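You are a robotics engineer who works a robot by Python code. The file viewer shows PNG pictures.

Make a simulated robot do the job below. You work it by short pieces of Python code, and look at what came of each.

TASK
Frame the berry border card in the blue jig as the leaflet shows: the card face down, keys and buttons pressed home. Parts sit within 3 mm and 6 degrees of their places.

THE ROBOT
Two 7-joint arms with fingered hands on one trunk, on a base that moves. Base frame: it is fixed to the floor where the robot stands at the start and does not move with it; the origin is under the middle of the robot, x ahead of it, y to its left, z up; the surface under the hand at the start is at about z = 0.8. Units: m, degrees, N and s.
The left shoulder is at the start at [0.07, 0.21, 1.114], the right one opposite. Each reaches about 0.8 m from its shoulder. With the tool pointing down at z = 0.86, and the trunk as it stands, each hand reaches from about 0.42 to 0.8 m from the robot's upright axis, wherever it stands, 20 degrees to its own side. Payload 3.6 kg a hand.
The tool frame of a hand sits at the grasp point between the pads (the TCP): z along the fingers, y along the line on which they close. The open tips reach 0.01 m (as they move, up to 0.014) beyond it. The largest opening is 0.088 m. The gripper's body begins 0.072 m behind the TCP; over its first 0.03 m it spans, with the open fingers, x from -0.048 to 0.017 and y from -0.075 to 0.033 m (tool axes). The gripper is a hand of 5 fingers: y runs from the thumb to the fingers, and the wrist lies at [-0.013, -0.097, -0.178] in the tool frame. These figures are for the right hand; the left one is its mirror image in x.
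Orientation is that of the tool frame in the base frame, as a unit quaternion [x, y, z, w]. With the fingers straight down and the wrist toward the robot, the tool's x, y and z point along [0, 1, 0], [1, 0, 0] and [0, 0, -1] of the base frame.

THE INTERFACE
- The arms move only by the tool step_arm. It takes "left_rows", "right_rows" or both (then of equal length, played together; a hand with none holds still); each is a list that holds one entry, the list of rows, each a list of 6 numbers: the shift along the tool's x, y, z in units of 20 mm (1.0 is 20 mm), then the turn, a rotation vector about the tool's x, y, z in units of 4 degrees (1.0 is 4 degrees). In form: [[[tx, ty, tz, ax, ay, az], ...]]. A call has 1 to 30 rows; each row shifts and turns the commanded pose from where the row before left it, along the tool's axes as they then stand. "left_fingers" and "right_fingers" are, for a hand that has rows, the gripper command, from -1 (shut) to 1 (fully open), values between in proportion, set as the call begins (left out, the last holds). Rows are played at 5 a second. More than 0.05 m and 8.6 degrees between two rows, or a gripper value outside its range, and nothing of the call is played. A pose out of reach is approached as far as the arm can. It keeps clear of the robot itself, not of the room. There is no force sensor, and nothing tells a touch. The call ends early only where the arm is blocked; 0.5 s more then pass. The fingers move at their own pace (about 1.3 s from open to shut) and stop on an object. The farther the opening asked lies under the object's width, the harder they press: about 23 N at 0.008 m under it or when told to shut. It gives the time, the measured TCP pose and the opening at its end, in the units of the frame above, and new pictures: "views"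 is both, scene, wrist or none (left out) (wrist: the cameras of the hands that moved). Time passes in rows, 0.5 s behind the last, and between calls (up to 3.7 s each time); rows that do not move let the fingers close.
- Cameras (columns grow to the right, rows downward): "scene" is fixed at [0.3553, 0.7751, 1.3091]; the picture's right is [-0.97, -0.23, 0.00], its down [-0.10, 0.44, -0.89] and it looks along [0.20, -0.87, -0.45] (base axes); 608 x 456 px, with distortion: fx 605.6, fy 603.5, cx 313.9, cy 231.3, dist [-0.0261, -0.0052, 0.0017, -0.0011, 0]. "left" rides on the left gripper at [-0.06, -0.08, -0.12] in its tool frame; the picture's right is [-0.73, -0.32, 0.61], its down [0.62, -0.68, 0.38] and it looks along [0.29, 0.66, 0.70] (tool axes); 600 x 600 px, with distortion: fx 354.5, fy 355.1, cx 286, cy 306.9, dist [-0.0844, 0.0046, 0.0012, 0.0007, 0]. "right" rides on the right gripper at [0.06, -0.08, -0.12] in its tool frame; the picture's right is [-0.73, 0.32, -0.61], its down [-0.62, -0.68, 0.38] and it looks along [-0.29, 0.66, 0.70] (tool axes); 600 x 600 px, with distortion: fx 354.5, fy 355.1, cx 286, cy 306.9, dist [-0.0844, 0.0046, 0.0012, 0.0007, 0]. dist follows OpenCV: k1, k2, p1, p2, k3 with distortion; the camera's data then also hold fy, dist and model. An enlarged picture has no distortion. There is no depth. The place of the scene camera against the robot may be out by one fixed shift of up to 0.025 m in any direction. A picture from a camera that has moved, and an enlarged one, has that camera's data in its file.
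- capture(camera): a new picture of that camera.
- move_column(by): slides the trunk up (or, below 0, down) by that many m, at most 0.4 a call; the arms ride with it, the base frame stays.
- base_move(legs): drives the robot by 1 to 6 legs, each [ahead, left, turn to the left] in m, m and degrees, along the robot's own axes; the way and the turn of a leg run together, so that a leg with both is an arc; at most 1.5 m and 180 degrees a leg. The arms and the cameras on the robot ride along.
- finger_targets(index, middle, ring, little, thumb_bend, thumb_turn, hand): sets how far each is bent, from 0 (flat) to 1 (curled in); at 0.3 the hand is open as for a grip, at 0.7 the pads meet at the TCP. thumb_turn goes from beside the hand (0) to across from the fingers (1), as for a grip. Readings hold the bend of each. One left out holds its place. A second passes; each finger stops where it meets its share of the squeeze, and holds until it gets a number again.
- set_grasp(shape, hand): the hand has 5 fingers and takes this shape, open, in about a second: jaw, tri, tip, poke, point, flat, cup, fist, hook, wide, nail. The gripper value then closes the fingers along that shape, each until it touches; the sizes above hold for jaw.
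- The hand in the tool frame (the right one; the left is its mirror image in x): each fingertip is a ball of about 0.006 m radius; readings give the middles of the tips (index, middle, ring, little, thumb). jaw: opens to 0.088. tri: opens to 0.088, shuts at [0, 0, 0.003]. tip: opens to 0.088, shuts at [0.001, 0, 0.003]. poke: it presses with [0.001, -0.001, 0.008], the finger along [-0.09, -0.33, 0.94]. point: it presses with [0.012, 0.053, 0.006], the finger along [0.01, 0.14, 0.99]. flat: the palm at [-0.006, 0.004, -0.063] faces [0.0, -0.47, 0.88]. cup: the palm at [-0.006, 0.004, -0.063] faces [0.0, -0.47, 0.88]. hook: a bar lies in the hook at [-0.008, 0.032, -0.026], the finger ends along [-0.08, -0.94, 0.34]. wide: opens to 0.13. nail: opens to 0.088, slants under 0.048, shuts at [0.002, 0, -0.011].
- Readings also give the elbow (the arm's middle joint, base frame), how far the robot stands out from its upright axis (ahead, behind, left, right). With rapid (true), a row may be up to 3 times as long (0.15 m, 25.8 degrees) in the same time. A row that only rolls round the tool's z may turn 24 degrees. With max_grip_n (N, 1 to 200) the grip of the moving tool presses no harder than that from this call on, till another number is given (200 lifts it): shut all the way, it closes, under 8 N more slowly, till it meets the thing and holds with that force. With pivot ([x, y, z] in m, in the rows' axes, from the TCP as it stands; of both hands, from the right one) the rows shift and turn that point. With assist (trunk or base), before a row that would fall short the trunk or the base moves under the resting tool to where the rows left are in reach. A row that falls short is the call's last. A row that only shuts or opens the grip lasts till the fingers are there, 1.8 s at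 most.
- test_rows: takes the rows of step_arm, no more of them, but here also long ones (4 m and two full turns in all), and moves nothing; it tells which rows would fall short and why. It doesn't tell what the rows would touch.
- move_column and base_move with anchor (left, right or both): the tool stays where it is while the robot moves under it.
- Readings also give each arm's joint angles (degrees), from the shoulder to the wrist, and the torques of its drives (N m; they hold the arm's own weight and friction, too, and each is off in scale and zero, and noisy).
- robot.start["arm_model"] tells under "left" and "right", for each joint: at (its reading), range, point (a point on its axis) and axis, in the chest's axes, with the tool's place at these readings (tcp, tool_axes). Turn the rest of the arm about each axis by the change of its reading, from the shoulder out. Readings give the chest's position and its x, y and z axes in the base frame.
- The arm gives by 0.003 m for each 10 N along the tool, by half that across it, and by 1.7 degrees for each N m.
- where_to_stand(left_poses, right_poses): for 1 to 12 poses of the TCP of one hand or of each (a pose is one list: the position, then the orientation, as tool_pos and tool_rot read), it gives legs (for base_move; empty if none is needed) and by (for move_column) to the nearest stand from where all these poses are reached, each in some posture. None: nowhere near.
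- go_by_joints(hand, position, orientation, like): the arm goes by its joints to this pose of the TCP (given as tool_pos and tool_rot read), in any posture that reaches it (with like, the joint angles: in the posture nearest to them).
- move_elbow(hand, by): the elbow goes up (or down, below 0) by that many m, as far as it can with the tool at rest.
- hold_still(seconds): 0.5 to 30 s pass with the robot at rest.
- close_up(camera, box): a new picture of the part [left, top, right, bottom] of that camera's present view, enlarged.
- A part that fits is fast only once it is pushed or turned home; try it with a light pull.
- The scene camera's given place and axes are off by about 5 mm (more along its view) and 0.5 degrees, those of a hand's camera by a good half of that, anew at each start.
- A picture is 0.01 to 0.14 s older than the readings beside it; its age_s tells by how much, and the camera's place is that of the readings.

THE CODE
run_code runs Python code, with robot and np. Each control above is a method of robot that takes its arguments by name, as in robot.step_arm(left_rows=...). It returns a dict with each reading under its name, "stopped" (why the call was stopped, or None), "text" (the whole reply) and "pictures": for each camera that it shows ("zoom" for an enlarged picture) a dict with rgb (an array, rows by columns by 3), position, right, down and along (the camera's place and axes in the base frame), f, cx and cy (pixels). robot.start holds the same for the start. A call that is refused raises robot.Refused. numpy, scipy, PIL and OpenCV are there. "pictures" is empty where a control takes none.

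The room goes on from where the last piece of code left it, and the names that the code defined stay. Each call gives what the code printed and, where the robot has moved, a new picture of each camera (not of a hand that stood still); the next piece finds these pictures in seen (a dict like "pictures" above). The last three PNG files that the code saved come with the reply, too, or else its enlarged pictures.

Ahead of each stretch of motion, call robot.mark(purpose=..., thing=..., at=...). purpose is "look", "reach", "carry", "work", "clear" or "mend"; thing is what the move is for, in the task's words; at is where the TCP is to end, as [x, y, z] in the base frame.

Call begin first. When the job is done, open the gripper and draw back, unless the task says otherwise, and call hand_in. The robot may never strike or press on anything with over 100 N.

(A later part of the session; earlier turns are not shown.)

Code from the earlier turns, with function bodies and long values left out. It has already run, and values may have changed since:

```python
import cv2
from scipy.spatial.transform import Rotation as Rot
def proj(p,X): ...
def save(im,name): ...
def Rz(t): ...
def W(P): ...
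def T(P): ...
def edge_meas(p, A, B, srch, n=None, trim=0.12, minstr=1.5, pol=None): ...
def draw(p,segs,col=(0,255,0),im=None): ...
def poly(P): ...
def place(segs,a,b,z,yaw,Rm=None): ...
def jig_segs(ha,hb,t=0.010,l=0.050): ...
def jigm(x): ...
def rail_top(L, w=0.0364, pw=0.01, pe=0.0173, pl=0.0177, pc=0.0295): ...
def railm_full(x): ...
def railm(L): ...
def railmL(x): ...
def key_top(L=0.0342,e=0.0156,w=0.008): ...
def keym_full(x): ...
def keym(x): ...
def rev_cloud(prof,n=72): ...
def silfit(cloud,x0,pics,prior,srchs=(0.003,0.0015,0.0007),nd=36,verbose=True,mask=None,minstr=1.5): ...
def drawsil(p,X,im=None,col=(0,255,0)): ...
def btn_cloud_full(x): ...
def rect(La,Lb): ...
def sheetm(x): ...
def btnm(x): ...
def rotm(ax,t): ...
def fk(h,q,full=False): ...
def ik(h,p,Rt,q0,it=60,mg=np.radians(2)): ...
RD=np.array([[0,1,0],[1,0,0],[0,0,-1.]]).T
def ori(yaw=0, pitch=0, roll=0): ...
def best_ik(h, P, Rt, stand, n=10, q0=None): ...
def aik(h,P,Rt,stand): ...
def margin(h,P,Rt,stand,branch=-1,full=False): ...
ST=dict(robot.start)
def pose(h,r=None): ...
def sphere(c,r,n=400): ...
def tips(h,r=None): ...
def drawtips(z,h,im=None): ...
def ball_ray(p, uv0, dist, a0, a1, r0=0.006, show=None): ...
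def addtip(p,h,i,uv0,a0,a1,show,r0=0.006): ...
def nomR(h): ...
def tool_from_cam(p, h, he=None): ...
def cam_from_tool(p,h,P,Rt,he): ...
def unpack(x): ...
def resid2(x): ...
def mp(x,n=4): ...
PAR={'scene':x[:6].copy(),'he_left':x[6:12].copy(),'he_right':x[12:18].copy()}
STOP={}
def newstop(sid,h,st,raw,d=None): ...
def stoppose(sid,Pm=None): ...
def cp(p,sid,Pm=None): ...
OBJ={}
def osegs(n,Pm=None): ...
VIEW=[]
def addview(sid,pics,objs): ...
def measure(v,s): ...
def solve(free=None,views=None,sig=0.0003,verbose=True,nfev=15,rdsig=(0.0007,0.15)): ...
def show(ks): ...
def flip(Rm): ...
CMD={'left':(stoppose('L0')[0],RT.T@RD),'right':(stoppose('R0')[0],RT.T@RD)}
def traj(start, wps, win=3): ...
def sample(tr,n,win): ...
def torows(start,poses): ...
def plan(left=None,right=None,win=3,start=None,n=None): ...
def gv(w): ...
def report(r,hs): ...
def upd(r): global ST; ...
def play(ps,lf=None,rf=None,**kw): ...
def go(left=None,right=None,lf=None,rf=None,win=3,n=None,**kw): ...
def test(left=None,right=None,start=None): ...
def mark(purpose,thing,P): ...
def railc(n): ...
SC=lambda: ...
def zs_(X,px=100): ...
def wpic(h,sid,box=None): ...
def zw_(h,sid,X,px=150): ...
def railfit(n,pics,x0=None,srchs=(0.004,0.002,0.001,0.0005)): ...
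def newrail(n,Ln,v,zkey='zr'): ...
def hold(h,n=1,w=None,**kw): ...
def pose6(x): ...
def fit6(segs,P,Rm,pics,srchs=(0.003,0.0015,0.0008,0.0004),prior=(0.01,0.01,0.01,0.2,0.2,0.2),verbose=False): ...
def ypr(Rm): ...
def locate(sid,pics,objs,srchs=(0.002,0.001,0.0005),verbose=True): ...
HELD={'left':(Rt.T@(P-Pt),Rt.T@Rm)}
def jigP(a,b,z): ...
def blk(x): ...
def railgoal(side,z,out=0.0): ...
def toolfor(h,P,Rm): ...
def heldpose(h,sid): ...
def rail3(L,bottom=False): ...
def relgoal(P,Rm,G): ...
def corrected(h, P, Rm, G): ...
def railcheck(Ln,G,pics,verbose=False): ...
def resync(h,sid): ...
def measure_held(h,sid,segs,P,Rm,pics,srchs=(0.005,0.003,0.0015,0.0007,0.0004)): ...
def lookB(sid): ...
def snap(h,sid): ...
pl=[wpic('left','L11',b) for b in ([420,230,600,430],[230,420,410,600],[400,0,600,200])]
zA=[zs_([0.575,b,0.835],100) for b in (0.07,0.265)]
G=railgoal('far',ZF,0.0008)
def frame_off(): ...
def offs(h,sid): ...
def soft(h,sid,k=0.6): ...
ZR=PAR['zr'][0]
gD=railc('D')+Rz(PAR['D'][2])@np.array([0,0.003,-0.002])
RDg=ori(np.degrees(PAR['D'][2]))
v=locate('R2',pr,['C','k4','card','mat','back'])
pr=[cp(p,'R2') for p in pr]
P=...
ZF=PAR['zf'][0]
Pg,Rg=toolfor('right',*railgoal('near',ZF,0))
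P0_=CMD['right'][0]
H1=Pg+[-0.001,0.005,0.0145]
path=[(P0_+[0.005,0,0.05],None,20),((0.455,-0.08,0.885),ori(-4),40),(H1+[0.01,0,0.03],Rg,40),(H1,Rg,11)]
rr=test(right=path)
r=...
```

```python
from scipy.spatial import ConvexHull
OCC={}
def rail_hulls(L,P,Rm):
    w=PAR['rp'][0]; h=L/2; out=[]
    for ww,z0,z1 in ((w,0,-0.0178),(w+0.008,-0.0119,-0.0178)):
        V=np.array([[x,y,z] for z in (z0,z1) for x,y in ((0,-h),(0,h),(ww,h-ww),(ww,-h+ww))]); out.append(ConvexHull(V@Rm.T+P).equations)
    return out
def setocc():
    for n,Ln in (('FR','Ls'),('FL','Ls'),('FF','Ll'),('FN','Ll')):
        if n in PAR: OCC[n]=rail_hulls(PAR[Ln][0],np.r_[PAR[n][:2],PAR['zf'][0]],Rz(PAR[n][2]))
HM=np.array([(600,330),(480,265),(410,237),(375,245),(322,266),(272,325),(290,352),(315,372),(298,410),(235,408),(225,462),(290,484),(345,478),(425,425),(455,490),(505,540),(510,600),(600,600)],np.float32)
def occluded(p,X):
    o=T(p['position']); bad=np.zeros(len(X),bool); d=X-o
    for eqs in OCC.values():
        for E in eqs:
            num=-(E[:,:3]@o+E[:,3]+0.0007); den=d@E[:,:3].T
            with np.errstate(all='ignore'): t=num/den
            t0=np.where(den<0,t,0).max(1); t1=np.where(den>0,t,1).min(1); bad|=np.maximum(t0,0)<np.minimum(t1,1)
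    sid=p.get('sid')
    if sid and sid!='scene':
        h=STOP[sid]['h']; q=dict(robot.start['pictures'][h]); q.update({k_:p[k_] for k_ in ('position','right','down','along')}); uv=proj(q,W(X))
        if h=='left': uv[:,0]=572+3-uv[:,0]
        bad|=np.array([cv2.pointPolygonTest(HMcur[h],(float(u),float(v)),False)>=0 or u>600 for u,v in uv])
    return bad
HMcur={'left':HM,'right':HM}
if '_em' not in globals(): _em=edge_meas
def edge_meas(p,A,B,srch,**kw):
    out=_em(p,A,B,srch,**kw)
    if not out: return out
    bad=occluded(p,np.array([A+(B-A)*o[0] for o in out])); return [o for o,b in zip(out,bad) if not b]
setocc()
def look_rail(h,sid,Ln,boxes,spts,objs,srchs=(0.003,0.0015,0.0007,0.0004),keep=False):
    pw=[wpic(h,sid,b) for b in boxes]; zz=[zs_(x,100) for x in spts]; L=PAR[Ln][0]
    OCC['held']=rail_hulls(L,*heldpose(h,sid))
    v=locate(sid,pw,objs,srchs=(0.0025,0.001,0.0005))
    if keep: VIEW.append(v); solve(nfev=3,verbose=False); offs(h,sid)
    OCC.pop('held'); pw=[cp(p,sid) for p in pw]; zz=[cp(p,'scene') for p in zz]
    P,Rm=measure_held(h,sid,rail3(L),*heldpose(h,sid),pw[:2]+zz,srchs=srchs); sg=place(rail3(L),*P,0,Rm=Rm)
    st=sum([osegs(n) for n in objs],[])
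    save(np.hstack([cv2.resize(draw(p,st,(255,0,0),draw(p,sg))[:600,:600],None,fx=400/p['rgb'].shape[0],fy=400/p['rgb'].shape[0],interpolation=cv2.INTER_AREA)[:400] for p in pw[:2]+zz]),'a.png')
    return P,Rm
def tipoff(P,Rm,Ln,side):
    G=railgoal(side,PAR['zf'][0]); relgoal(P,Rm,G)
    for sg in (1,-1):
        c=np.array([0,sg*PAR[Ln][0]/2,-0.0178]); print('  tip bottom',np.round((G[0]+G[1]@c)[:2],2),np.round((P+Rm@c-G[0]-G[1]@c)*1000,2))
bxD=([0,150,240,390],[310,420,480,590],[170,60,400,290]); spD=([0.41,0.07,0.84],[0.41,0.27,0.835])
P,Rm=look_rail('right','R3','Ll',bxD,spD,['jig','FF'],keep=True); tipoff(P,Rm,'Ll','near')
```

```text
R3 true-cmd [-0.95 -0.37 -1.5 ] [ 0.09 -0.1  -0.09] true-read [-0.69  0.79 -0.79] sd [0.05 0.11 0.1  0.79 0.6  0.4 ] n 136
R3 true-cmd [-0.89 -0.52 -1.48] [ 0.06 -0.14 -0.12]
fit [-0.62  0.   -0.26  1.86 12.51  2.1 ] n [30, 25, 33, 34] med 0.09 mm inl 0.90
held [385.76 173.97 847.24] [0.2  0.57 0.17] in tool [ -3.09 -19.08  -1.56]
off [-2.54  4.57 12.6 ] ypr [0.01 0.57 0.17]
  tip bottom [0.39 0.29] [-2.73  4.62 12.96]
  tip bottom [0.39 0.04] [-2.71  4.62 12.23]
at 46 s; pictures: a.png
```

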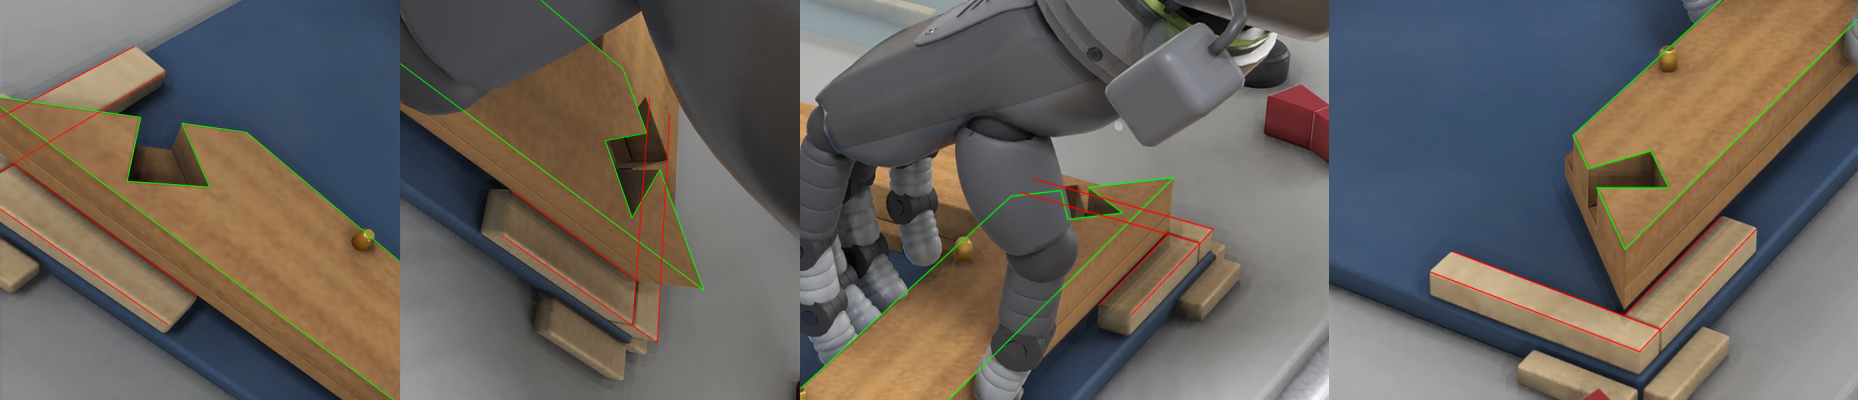

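```python
def goalD(z):
    G=railgoal('near',z,-0.0005); return G[0],Rz(np.radians(-0.2))@G[1]
ZF=PAR['zf'][0]
Pg,Rg=corrected('right',P,Rm,goalD(ZF))
r=go(right=[(Pg+[0,0,0.0093],Rg,3,1.0)],win=1,views='wrist'); newstop('R4','right',ST,r['pictures']['right'])
P,Rm=look_rail('right','R4','Ll',bxD,spD,['jig','FF']); tipoff(P,Rm,'Ll','near')
```

```text
right cmd [408.7 173.3 844.1] d [-1.2  1.  -0.2] dr [-0.06 -0.13  0.13] w 29.3 q [  90   -1 -128  101   49  -78  137]
R4 true-cmd [-0.42 -0.07 -1.05] [-0.05 -0.07  0.09] true-read [ 0.77 -1.1  -0.85] sd [0.05 0.1  0.09 0.77 0.58 0.4 ] n 135
fit [ 0.33  0.51 -0.22  0.78  0.71 -2.19] n [29, 25, 34, 34] med 0.07 mm inl 0.92
held [389.6  170.3  844.19] [ 0.08  0.12 -0.07] in tool [ -2.59 -18.74  -1.33]
off [1.3  0.9  9.54] ypr [-0.12  0.12 -0.07]
  tip bottom [0.39 0.29] [1.52 0.88 9.4 ]
  tip bottom [0.39 0.04] [1.01 0.88 9.69]
at 48 s; pictures: scene, right, a.png
```

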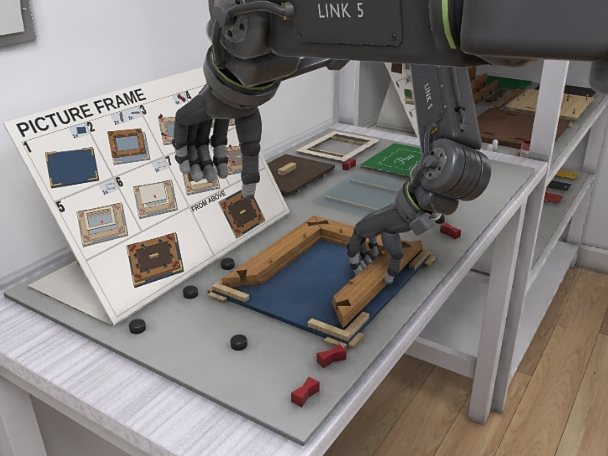

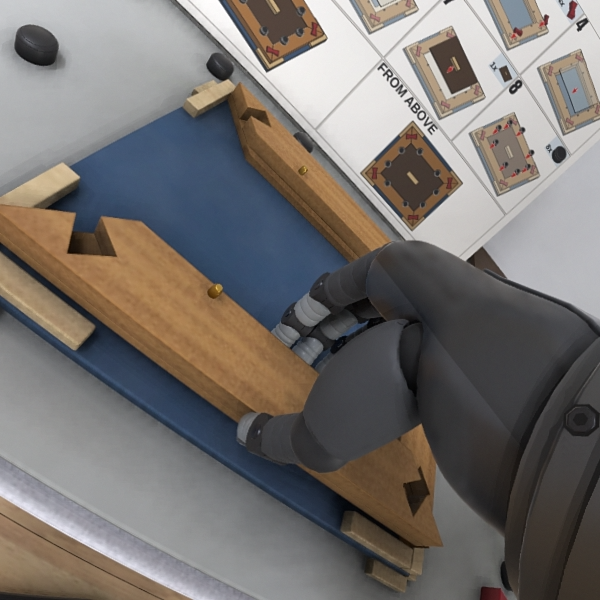

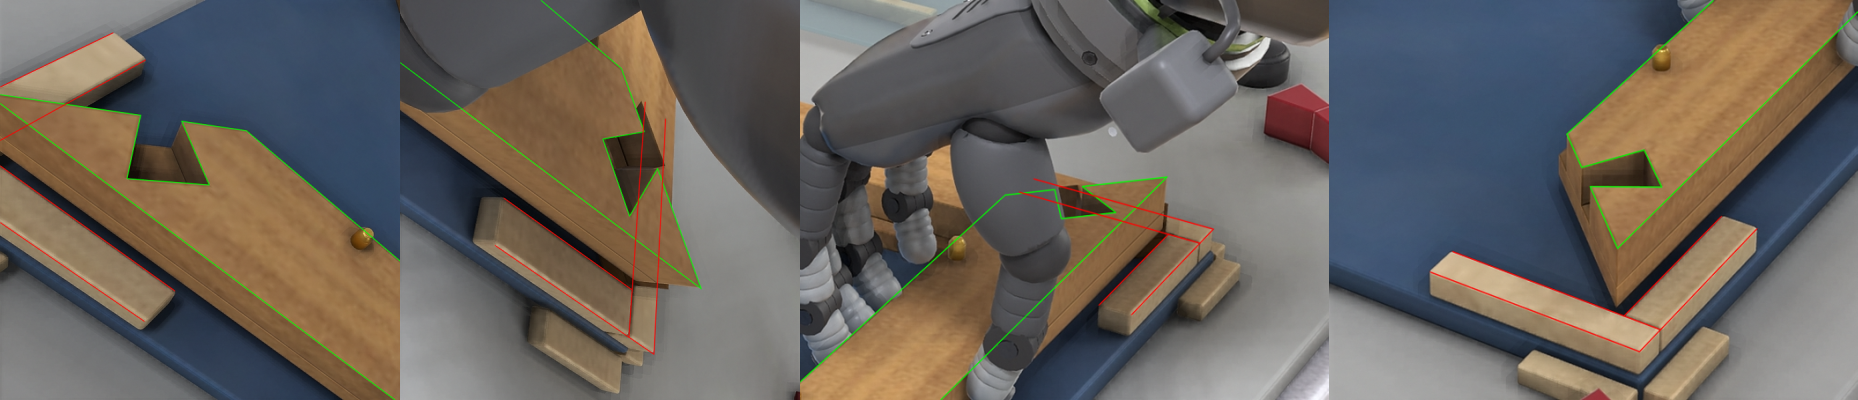

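```python
P0_,R0_=CMD['right']; d=np.array([-0.0008,-0.0009,0])
mark('carry','long frame rail',P0_+d+[-0.0012,0,-0.0098])
r=go(right=[(P0_+d+[0,0,-0.0005],R0_,1.3),(P0_+d+[0,0,-0.0090],None,3),(P0_+d+[-0.0012,0,-0.0098],Rz(np.radians(0.12))@R0_,1.5)],win=1,views='wrist'); newstop('R5','right',ST,r['pictures']['right'])
P,Rm=look_rail('right','R5','Ll',bxD,spD,['jig','FF']); tipoff(P,Rm,'Ll','near')
```

```text
right cmd [406.7 172.4 834.3] d [ 0.2 -0.2  1.3] dr [-0.12 -0.23 -0.15] w 30.7 q [  88   -1 -129  101   48  -78  138]
R5 true-cmd [ 0.86 -0.24  1.85] [-0.08 -0.26 -0.11] true-read [ 0.69 -0.05  0.55] sd [0.06 0.1  0.1  0.72 0.58 0.43] n 138
fit [ 1.85 -0.2  -1.22 -3.21 10.78  9.08] n [30, 13, 24, 35] med 0.11 mm inl 0.87
held [390.73 169.06 836.01] [ 0.52  0.54 -0.27] in tool [ -2.81 -16.91  -0.09]
off [ 2.43 -0.34  1.37] ypr [ 0.33  0.54 -0.28]
  tip bottom [0.39 0.29] [ 1.54 -0.44  0.77]
  tip bottom [0.39 0.04] [ 2.98 -0.43  1.96]
at 49 s; pictures: scene, right, a.png
```

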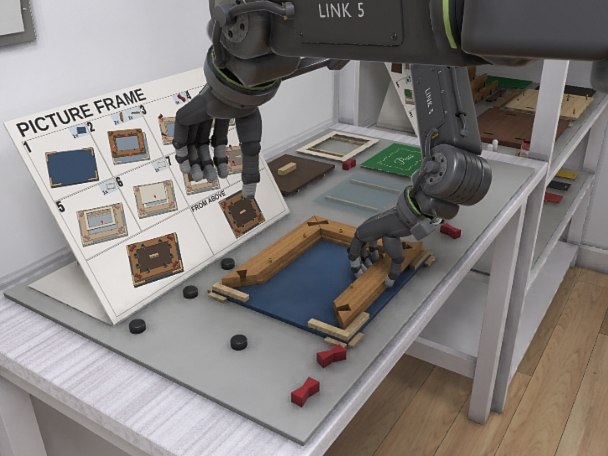

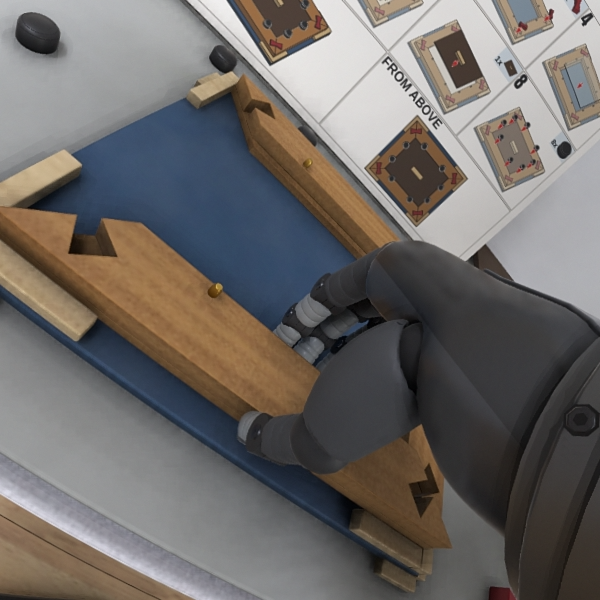

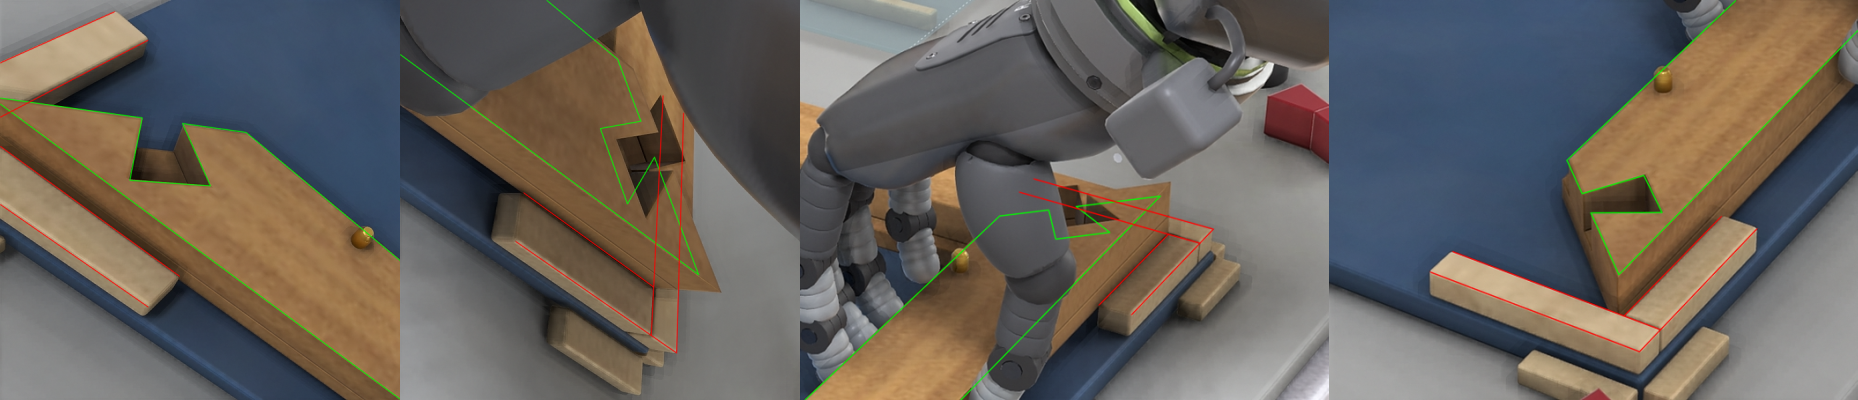

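```python
G=railgoal('near',ZF+0.004); R_=Rot.from_rotvec([np.radians(-1.75),0,0]).as_matrix()@G[1]
pw=[wpic('right','R5',b) for b in bxD[:2]]; zz=[zs_(x,100) for x in spD]
P,Rm=measure_held('right','R5',rail3(PAR['Ll'][0]),G[0]+[0.0005,0,0],R_,pw+zz,srchs=(0.002,0.001,0.0005)); tipoff(P,Rm,'Ll','near')
sg=place(rail3(PAR['Ll'][0],True),*P,0,Rm=Rm)
z1=zw_('right','R5',jigP(-0.1,-0.12,0.83),100)
save(np.hstack([cv2.resize(z1['rgb'],(800,800)),cv2.resize(draw(zz[0],sg)[130:330,380:580],(800,800),interpolation=cv2.INTER_CUBIC)]),'a.png')
```

```text
fit [ 0.33 -0.07  0.23 -0.72 18.74 -9.9 ] n [30, 25, 31, 35] med 0.06 mm inl 0.96
held [389.13 169.33 838.88] [-0.37  1.08 -1.79] in tool [ -2.52 -18.46  -2.97]
off [ 0.83 -0.07  4.23] ypr [-0.57  1.07 -1.8 ]
  tip bottom [0.39 0.29] [ 1.66 -0.69  0.33]
  tip bottom [0.39 0.04] [-0.67 -0.56  8.15]
at 49 s; pictures: a.png
```

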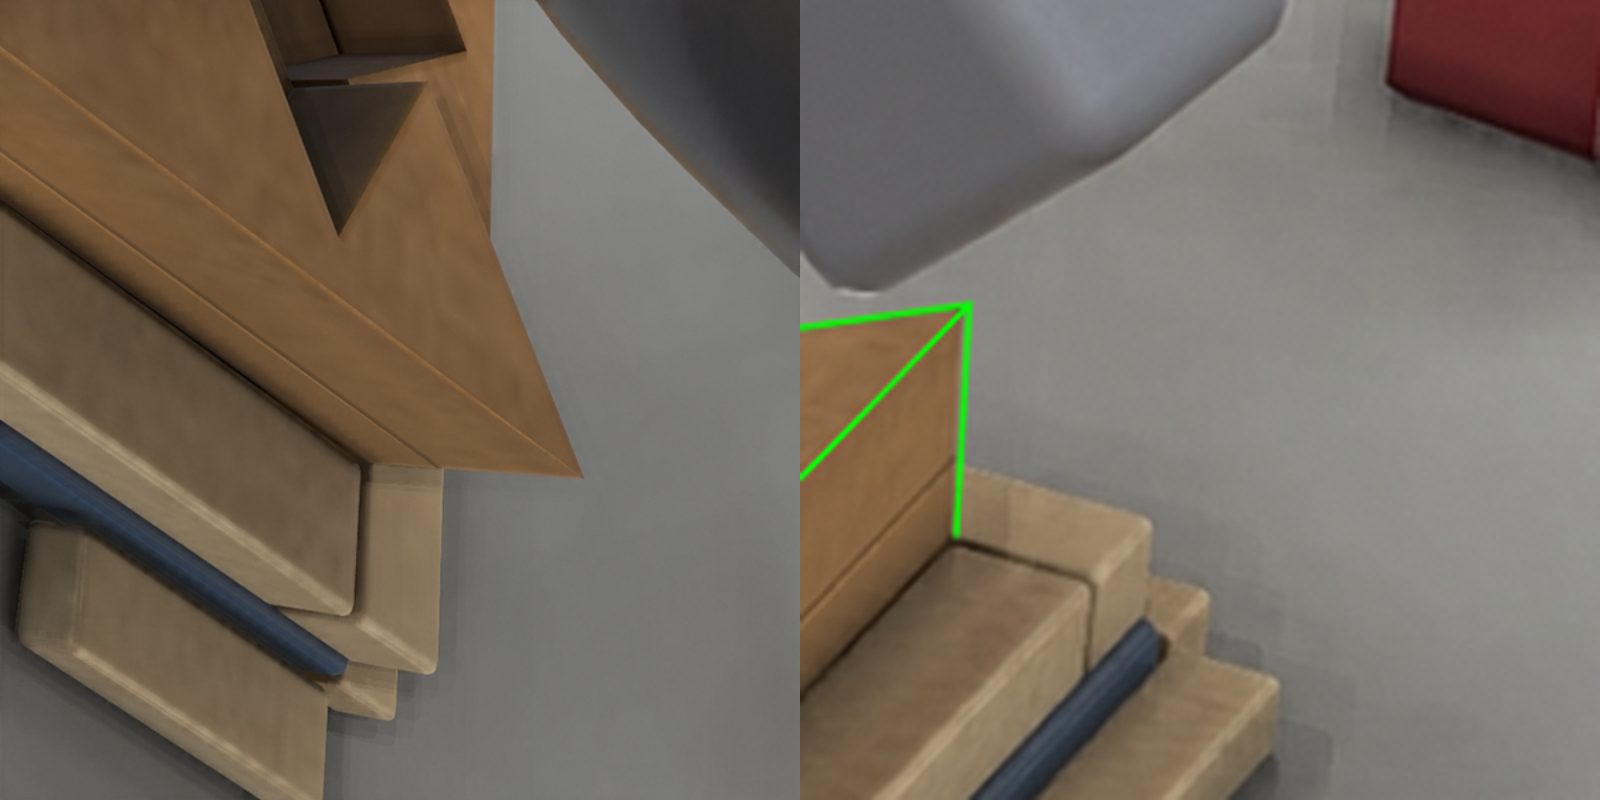

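```python
P0_,R0_=CMD['right']; d=np.array([0.0002,0.0011,0])
mark('mend','long frame rail',P0_+d)
r=go(right=[(P0_+d+[0,0,0.0008],Rz(np.radians(0.5))@R0_,0.7,0.25),(P0_+d+[0,0,-0.0006],None,0.8)],win=1,views='wrist'); newstop('R6','right',ST,r['pictures']['right'])
def look_rail2(h,sid,Ln,boxes,spts,objs,inits):
    pw=[wpic(h,sid,b) for b in boxes]; zz=[zs_(x,100) for x in spts]; L=PAR[Ln][0]
    OCC['held']=rail_hulls(L,*inits[0]); v=locate(sid,pw,objs,srchs=(0.0025,0.001,0.0005)); OCC.pop('held'); pw=[cp(p,sid) for p in pw]
    best=None
    for P,Rm in inits:
        P,Rm=fit6(rail3(L),P,Rm,pw[:2]+zz,srchs=(0.0025,0.0012,0.0005)); sg=place(rail3(L),*P,0,Rm=Rm)
        sc=sum(abs((proj(p,W(A+(B-A)*t))[0]-u)@nr)*m<0.0002 for p in pw[:2]+zz for A,B in sg for t,u,nr,m in edge_meas(p,A,B,0.0005,minstr=2.5))
        if best is None or sc>best[0]: best=(sc,P,Rm,sg)
    sc,P,Rm,sg=best; Pt,Rt=stoppose(sid); HELD[h]=(Rt.T@(P-Pt),Rt.T@Rm); print('score',sc)
    save(np.hstack([cv2.resize(draw(p,sg)[:600,:600],None,fx=400/p['rgb'].shape[0],fy=400/p['rgb'].shape[0],interpolation=cv2.INTER_AREA)[:400] for p in pw[:2]+zz]),'a.png')
    return P,Rm
P,Rm=look_rail2('right','R6','Ll',bxD,spD,['jig','FF'],[railgoal('near',ZF+0.0005),heldpose('right','R6')]); tipoff(P,Rm,'Ll','near')
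```

```text
right cmd [406.9 173.5 833.7] d [0.3 0.7 0.9] dr [-0.19 -0.32 -0.07] w 31.4 q [  88   -2 -129  100   48  -78  138]
R6 true-cmd [ 0.59 -0.44 -0.59] [-0.14 -0.16  0.  ] true-read [ 0.27 -1.18 -1.49] sd [0.06 0.1  0.09 0.75 0.57 0.44] n 139
score 83
off [0.02 0.53 0.48] ypr [-0.15  0.26  0.07]
  tip bottom [0.39 0.29] [0.27 0.56 0.64]
  tip bottom [0.39 0.04] [-0.4   0.56  0.31]
at 50 s; pictures: scene, right, a.png
```

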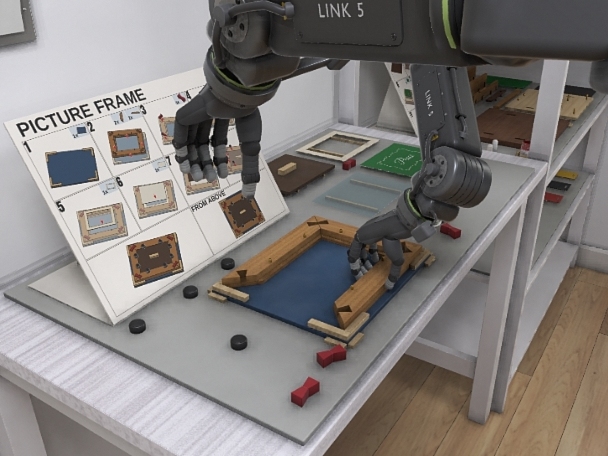

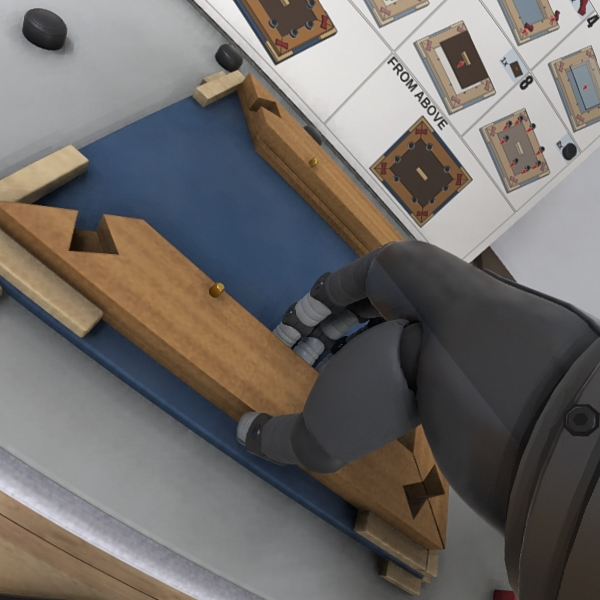

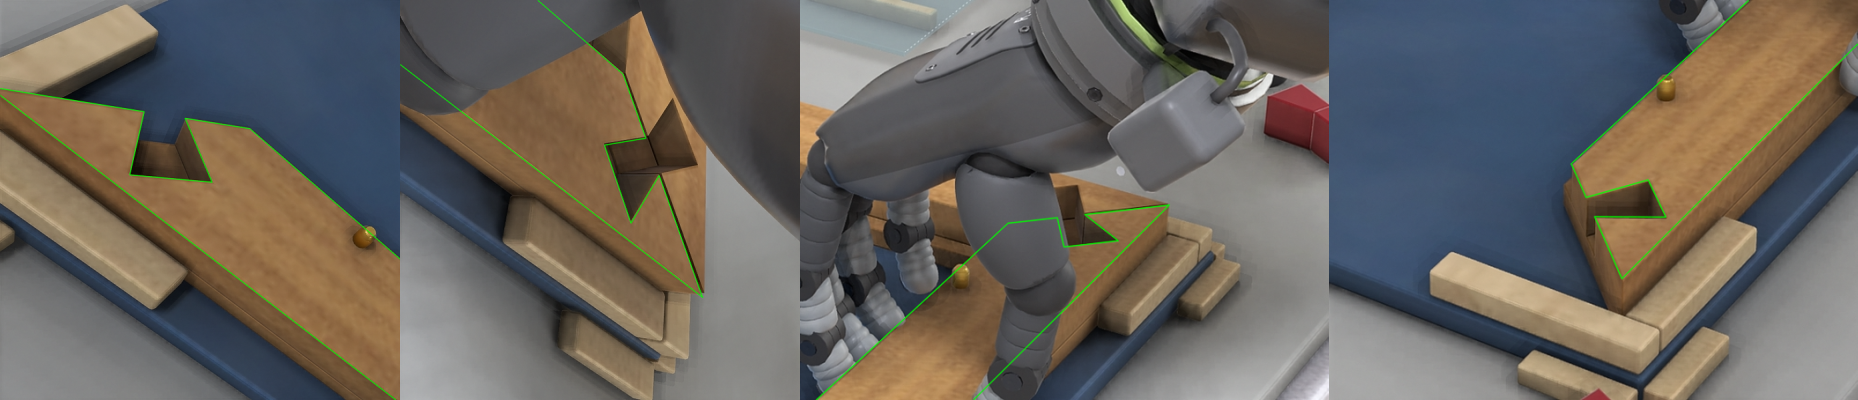

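```python
P0_,R0_=CMD['right']; d=np.array([-0.0011,-0.0011,0])
mark('carry','long frame rail',P0_+d)
r=go(right=[(P0_+d,Rz(np.radians(0.15))@R0_,0.8,0.25)],win=1)
mark('clear','long frame rail',P0_+d+[0,0,0.03])
hold('right',1,0.047)
CMD['right']=(CMD['right'][0]+np.array([0,0,-0.0008]),CMD['right'][1])
gC=railc('C')+[0,0.003,-0.002]; RCg=ori(np.degrees(PAR['C'][2])-180)
P0_=CMD['right'][0]
path=[(P0_+[0,0,0.03],None,15),(P0_+[0.03,-0.06,0.055],None,35),(gC+[0,0.05,0.055],RCg,42),(gC+[0,0,0.026],RCg,22)]
rr=test(right=path)
if 'every row' in rr['text']:
    mark('reach','short frame rail',gC)
    r=go(right=path,views='wrist'); newstop('R7','right',ST,r['pictures']['right'])
    pr=[wpic('right','R7',b) for b in ([30,160,270,400],[290,400,460,570],[150,0,430,280])]
    v=locate('R7',pr,['C','k4','card','mat','back'],srchs=(0.003,0.0015,0.0006))
    zz=[zs_([a,b,0.835],100) for a,b in ((0.41,0.07),(0.41,0.27),(0.575,0.07),(0.575,0.27))]
    G=railgoal('near',ZF,0.0005); newrail('FN','Ll',[G[0][0],G[0][1],PAR['jig'][3]],'zf'); setocc()
    def refit(ns,pics,srchs=(0.0012,0.0005)):
        v=dict(sid='scene',pics=[p.get('raw',p) for p in pics],objs=ns,ms=None)
        for s in srchs: measure(v,s); solve(free=ns,views=[v],verbose=False,nfev=3,sig=0.0002)
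    for n in ('FR','FF'):
        OBJ[n+'0']=((n+'0',)+OBJ[n][0][1:],OBJ[n][1]); PAR[n+'0']=PAR[n].copy()
    for v_ in VIEW:
        v_['objs']=[o+'0' if o in ('FR','FF') else o for o in v_['objs']]; v_['ms']=[(a,o+'0' if o in ('FR','FF') else o,m) for a,o,m in v_['ms']]
    refit(['FR','FF','FN'],zz); setocc(); frame_off()
    save(np.hstack([draw(cp(pr[0],'R7'),osegs('C'))[:450]]+[draw(p,osegs('FR')+osegs('FN'))[:450] for p in zz[:2]]),'a.png')
```

```text
right cmd [405.8 172.4 833.7] d [0.9 0.7 0.1] dr [-0.19 -0.32 -0.16] w 31.4 q [  88   -1 -129  101   48  -78  138]
right cmd [405.8 172.4 833.7] d [-0.4  0.6 -0.8] dr [-0.19 -0.32 -0.22] w 45.6 q [  88   -2 -129  100   48  -78  138]
every row is in reach
right fingertips at the last pose, as now bent (base frame): [[0.395, -0.495, 0.849], [0.39, -0.508, 0.85], [0.387, -0.522, 0.853], [0.384, -0.535, 0.863], [0.337, -0.481, 0.851]]
right cmd [ 507.1 -342.6  850.8] d [-0.2 -0.5  2.4] dr [-0.16 -0.03 -0.01] w 46.2 q [  85  100 -125  113   27  -31   73]
R7 true-cmd [-0.37 -0.26  2.17] [-0.15 -0.11  0.25] true-read [-0.14  0.27 -0.18] sd [0.06 0.07 0.08 0.36 0.28 0.29] n 188
FR off [ 0.15 -0.45  0.  ] ypr [-0.01  0.    0.  ]
FF off [0.55 0.59 0.  ] ypr [0.02 0.   0.  ]
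FN off [-0.49 -0.48  0.  ] ypr [0.01 0.   0.  ]
at 57 s; pictures: scene, right, a.png
```

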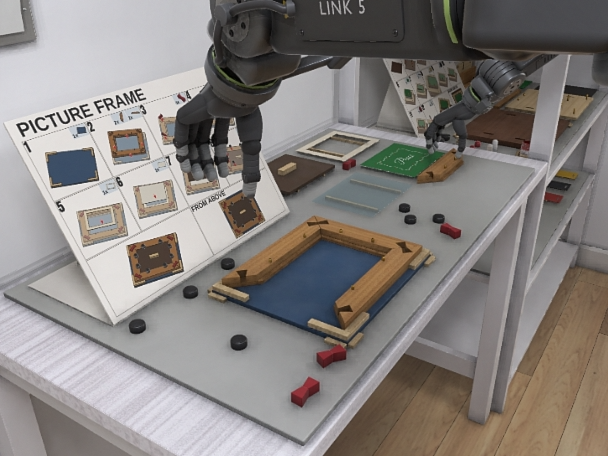

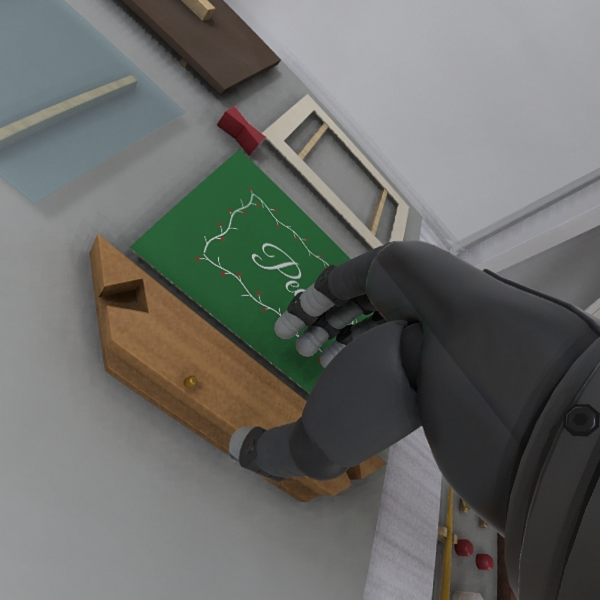

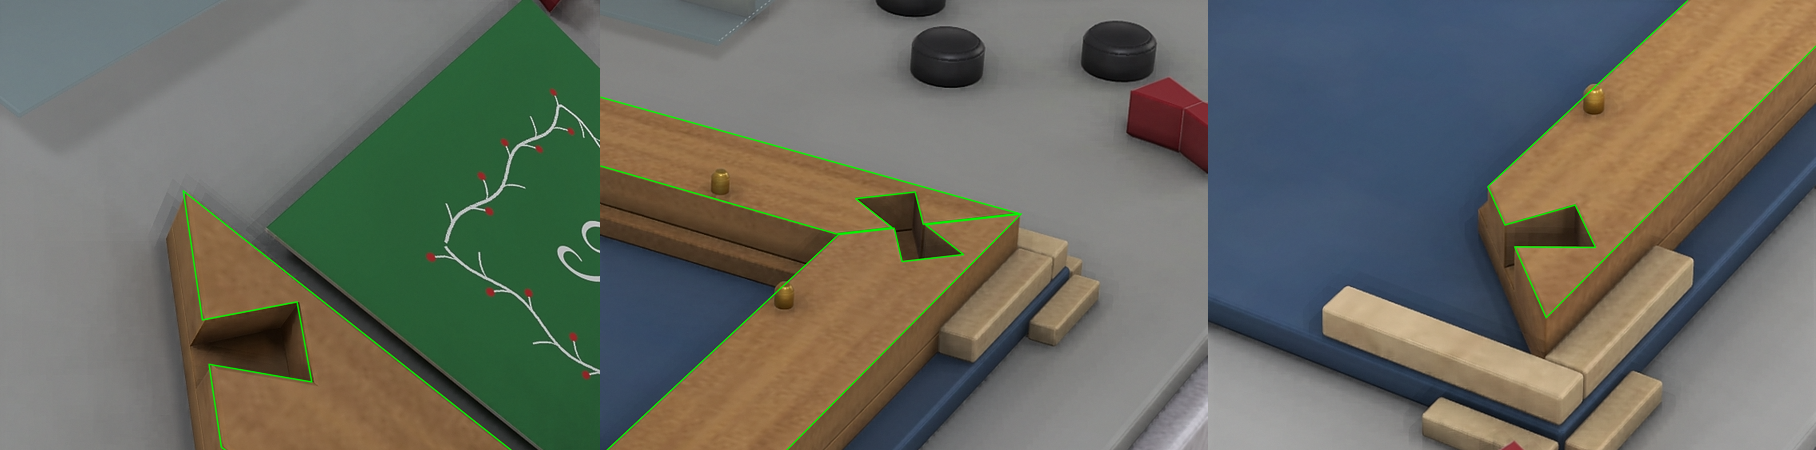

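```python
soft('right','R7',0.7)
gC=railc('C')+[-0.0012,0.003,-0.0014]
r=go(right=[(gC+[0,0,0.014],RCg,9),(gC,RCg,7)],win=2,rf=0.042)
r=hold('right',1,0.028,views='wrist'); newstop('R8','right',ST,r['pictures']['right'])
pr=[wpic('right','R8',b) for b in ([40,130,280,370],[290,400,460,570],[150,0,430,280])]
v=locate('R8',pr,['k4','card','mat','back']); pr=[cp(p,'R8') for p in pr]
P,Rm=measure_held('right','R8',rail3(PAR['Ls'][0]),np.r_[PAR['C'][:2],ZR],Rz(PAR['C'][2]),pr[:2]+[zs_([0.507,-0.345,0.83],100)])
save(draw(pr[0],place(rail3(PAR['Ls'][0]),*P,0,Rm=Rm)+osegs('card'))[:400],'a.png')
Pg,Rg=toolfor('right',*railgoal('left',ZF,0)); print(Pg,ypr(Rg@RD.T))
P0_=CMD['right'][0]; H1=Pg+[0,0.006,0.0135]
path=[(P0_+[0,0,0.05],None,20),((0.50,-0.03,0.885),ori(45),42),(H1+[0,0,0.032],Rg,42),(H1,Rg,11)]
rr=test(right=path)
if 'every row' in rr['text'] and ST['right_width']>0.028 and abs(HELD['right'][0][2])<0.004:
    mark('carry','short frame rail',Pg)
    r=go(right=path,views='wrist'); newstop('R9','right',ST,r['pictures']['right'])
```

```text
right cmd [ 505.9 -342.6  825.4] d [0.2 0.5 0.4] dr [-0.23 -0.12 -0.42] w 41.8 q [  85   95 -130  110   18  -29   85]
right cmd [ 505.9 -342.6  825.4] d [0.1 0.7 0.3] dr [-0.16 -0.03 -0.26] w 29.4 q [  85   95 -130  110   18  -29   85]
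R8 true-cmd [-0.03  0.41  0.79] [-0.04 -0.04 -0.15] true-read [-0.16 -0.25  0.53] sd [0.17 0.07 0.15 0.39 0.44 0.29] n 143
fit [ -0.41  -1.11   0.01  -3.15  -4.71 -44.08] n [30, 20, 61] med 0.10 mm inl 0.84
held [ 524.69 -346.61  826.76] [177.72   0.27   0.18] in tool [-4.48 18.85 -0.51]
[0.4872 0.2757 0.8342] [92.57  0.23  0.14]
every row is in reach
right fingertips at the last pose, as now bent (base frame): [[0.556, 0.128, 0.844], [0.57, 0.123, 0.844], [0.583, 0.12, 0.846], [0.594, 0.113, 0.858], [0.547, 0.085, 0.846]]
right cmd [487.2 281.7 847.7] d [1.5 2.5 0.1] dr [-0.12 -0.09 -0.17] w 30.7 q [  76    3 -107   58  104  -33  -28]
at 65 s; pictures: scene, right, a.png
```

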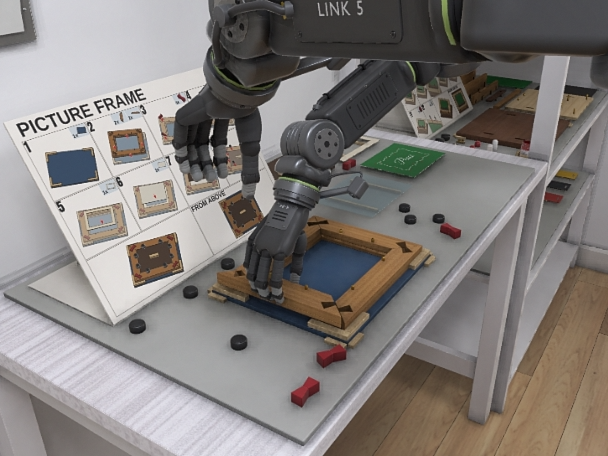

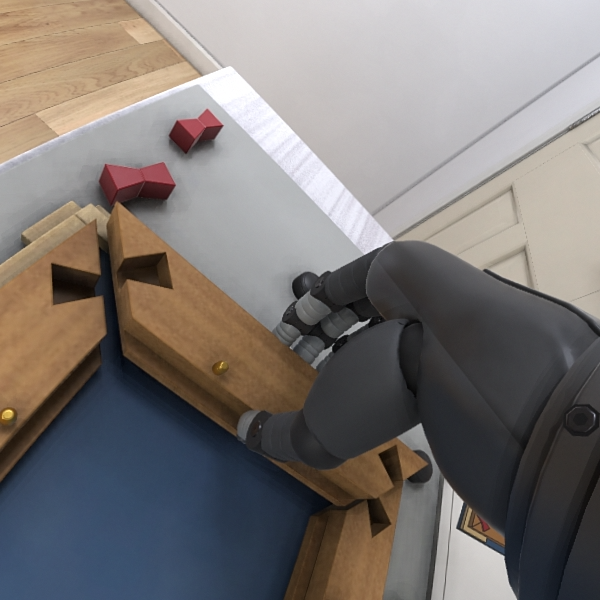

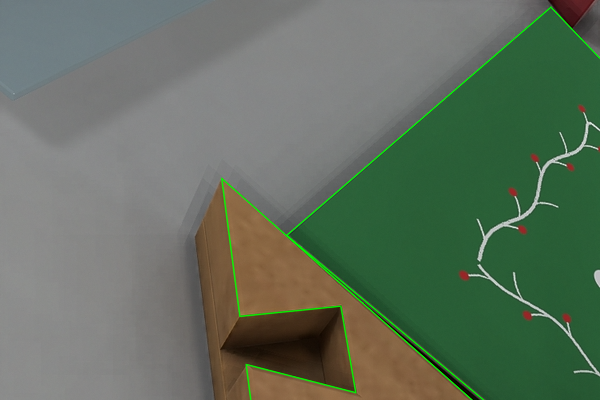

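```python
bxC=([20,170,250,400],[290,410,470,590],[60,90,240,270]); spC=([0.41,0.275,0.84],[0.575,0.275,0.84])
P,Rm=look_rail('right','R9','Ls',bxC,spC,['jig','FF','FN','k1','k2'],srchs=(0.004,0.002,0.001,0.0005)); tipoff(P,Rm,'Ls','left')
```

```text
R9 true-cmd [ 2.06  0.9  -0.36] [-0.06 -0.07 -0.19] true-read [ 0.52 -1.56 -0.44] sd [0.06 0.05 0.05 0.97 0.91 0.46] n 140
fit [ 0.1  -0.77 -0.17 -5.43 -8.48 21.4 ] n [30, 20, 32, 34] med 0.03 mm inl 0.93
held [493.05 300.82 847.6 ] [-88.77  -0.37   0.55] in tool [-4.54 18.08 -0.34]
off [ 2.22  6.12 12.96] ypr [ 1.04 -0.55 -0.37]
  tip bottom [0.59 0.3 ] [ 2.37  7.88 13.94]
  tip bottom [0.39 0.29] [ 2.42  4.14 11.97]
at 65 s; pictures: a.png
```

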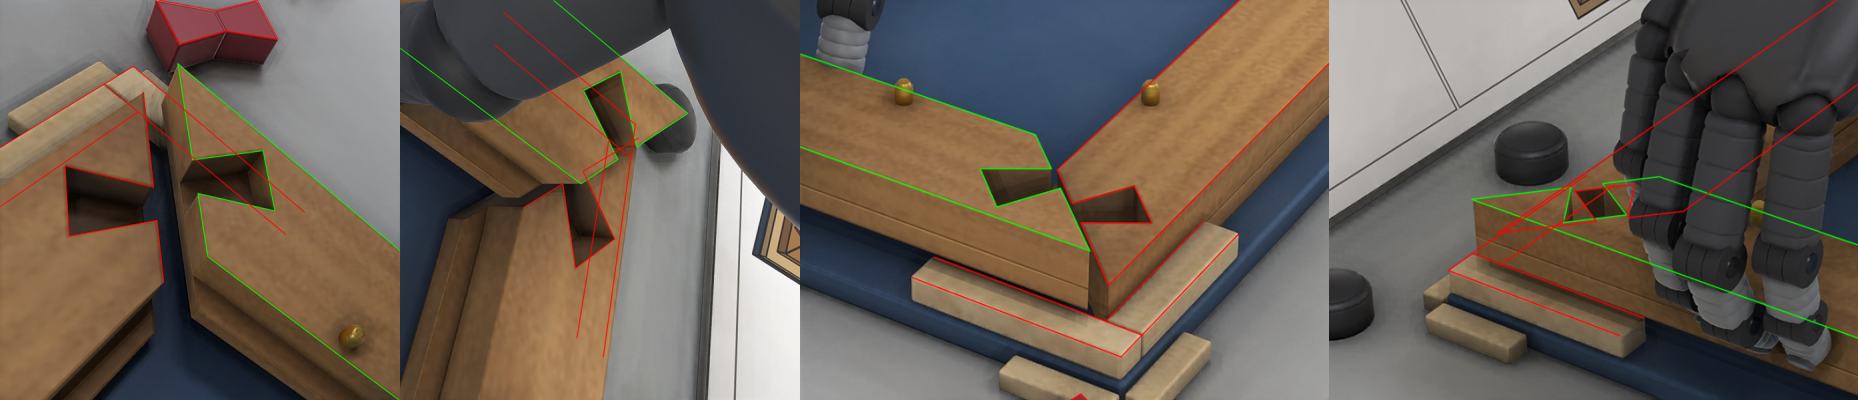

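```python
Pg,Rg=corrected('right',P,Rm,railgoal('left',ZF,-0.0004))
r=go(right=[(Pg+[0,0.003,0.0105],Rg,3,1.0),(Pg+[0,0,0.0102],Rg,1.6)],win=1,views='wrist'); newstop('R10','right',ST,r['pictures']['right'])
P,Rm=look_rail('right','R10','Ls',bxC,spC,['jig','FN','k1','k2'],srchs=(0.002,0.001,0.0005)); tipoff(P,Rm,'Ls','left')
```

```text
right cmd [484.6 275.3 844.9] d [ 1.8  1.4 -1.1] dr [ 0.03 -0.31 -0.17] w 30.7 q [  77    5 -110   61  104  -30  -25]
R10 true-cmd [ 1.52  0.4  -0.21] [-0.03 -0.2  -0.24] true-read [-0.31 -1.02  0.89] sd [0.07 0.14 0.28 1.06 1.58 0.52] n 114
fit [-0.04  0.14  0.    3.22  0.65  0.26] n [30, 19, 34, 32] med 0.03 mm inl 0.90
held [490.26 293.96 845.03] [-89.85   0.21   0.1 ] in tool [-4.51 18.21 -0.34]
off [-0.57 -0.74 10.38] ypr [-0.04 -0.1   0.21]
  tip bottom [0.59 0.3 ] [-0.54 -0.75 10.57]
  tip bottom [0.39 0.29] [-0.54 -0.6  10.19]
at 66 s; pictures: scene, right, a.png
```

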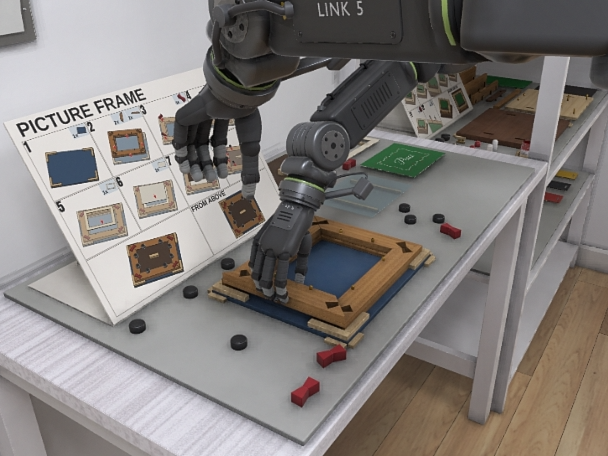

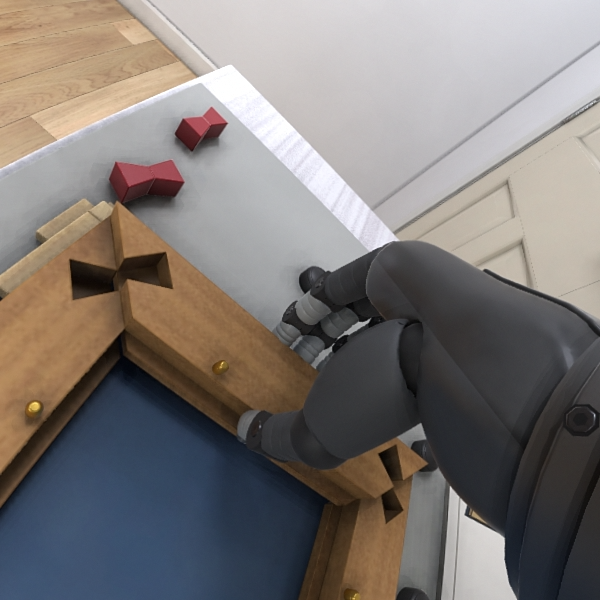

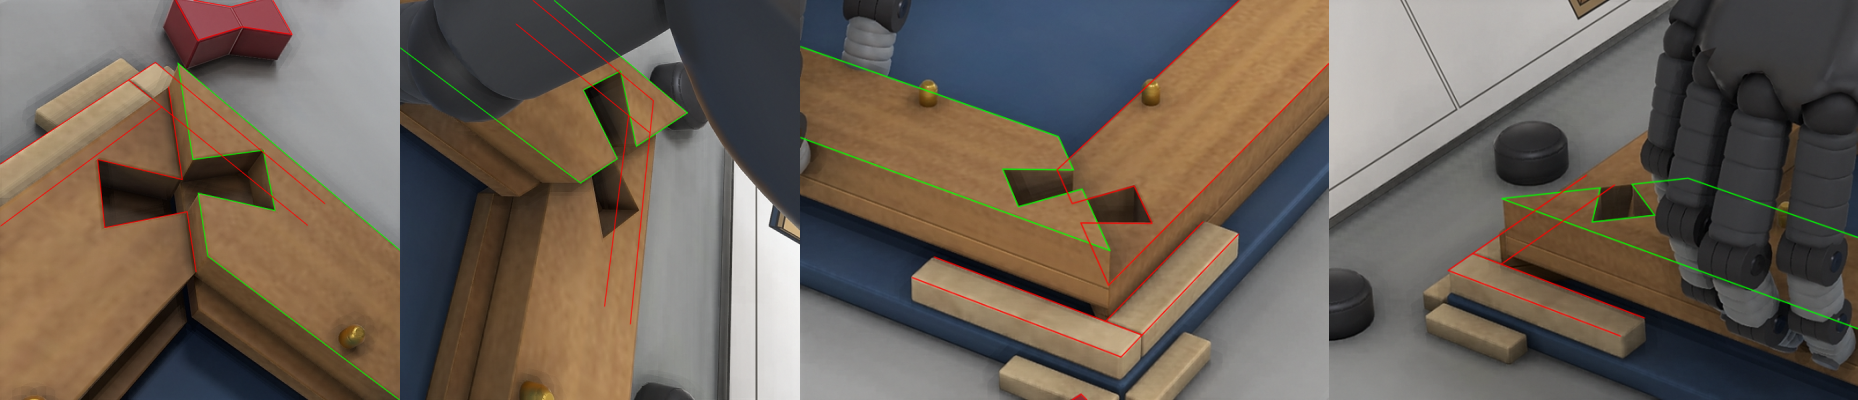

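```python
P0_,R0_=CMD['right']; d=np.array([0.0006,0.0003,0])
mark('carry','short frame rail',P0_+d+[0,0,-0.0108])
r=go(right=[(P0_+d+[0,0,-0.0003],R0_,0.4),(P0_+d+[0,0,-0.0109],None,2.7)],win=1,views='wrist'); newstop('R11','right',ST,r['pictures']['right'])
P,Rm=look_rail2('right','R11','Ls',bxC,spC,['jig','FN','k1','k2'],[railgoal('left',ZF+0.0005),heldpose('right','R11')]); tipoff(P,Rm,'Ls','left')
```

```text
right cmd [485.2 275.6 834. ] d [1.2 0.1 1.5] dr [-0.11 -0.22 -0.17] w 30.2 q [  75    4 -109   59  104  -30  -27]
R11 true-cmd [ 1.26 -0.8   1.16] [-0.03 -0.27 -0.15] true-read [ 0.11 -0.94 -0.34] sd [0.07 0.15 0.22 1.04 0.91 0.5 ] n 144
score 93
off [ 0.02 -1.24  0.73] ypr [-0.07 -0.07 -0.08]
  tip bottom [0.59 0.3 ] [ 0.04 -1.38  0.85]
  tip bottom [0.39 0.29] [ 0.04 -1.14  0.6 ]
at 68 s; pictures: scene, right, a.png
```

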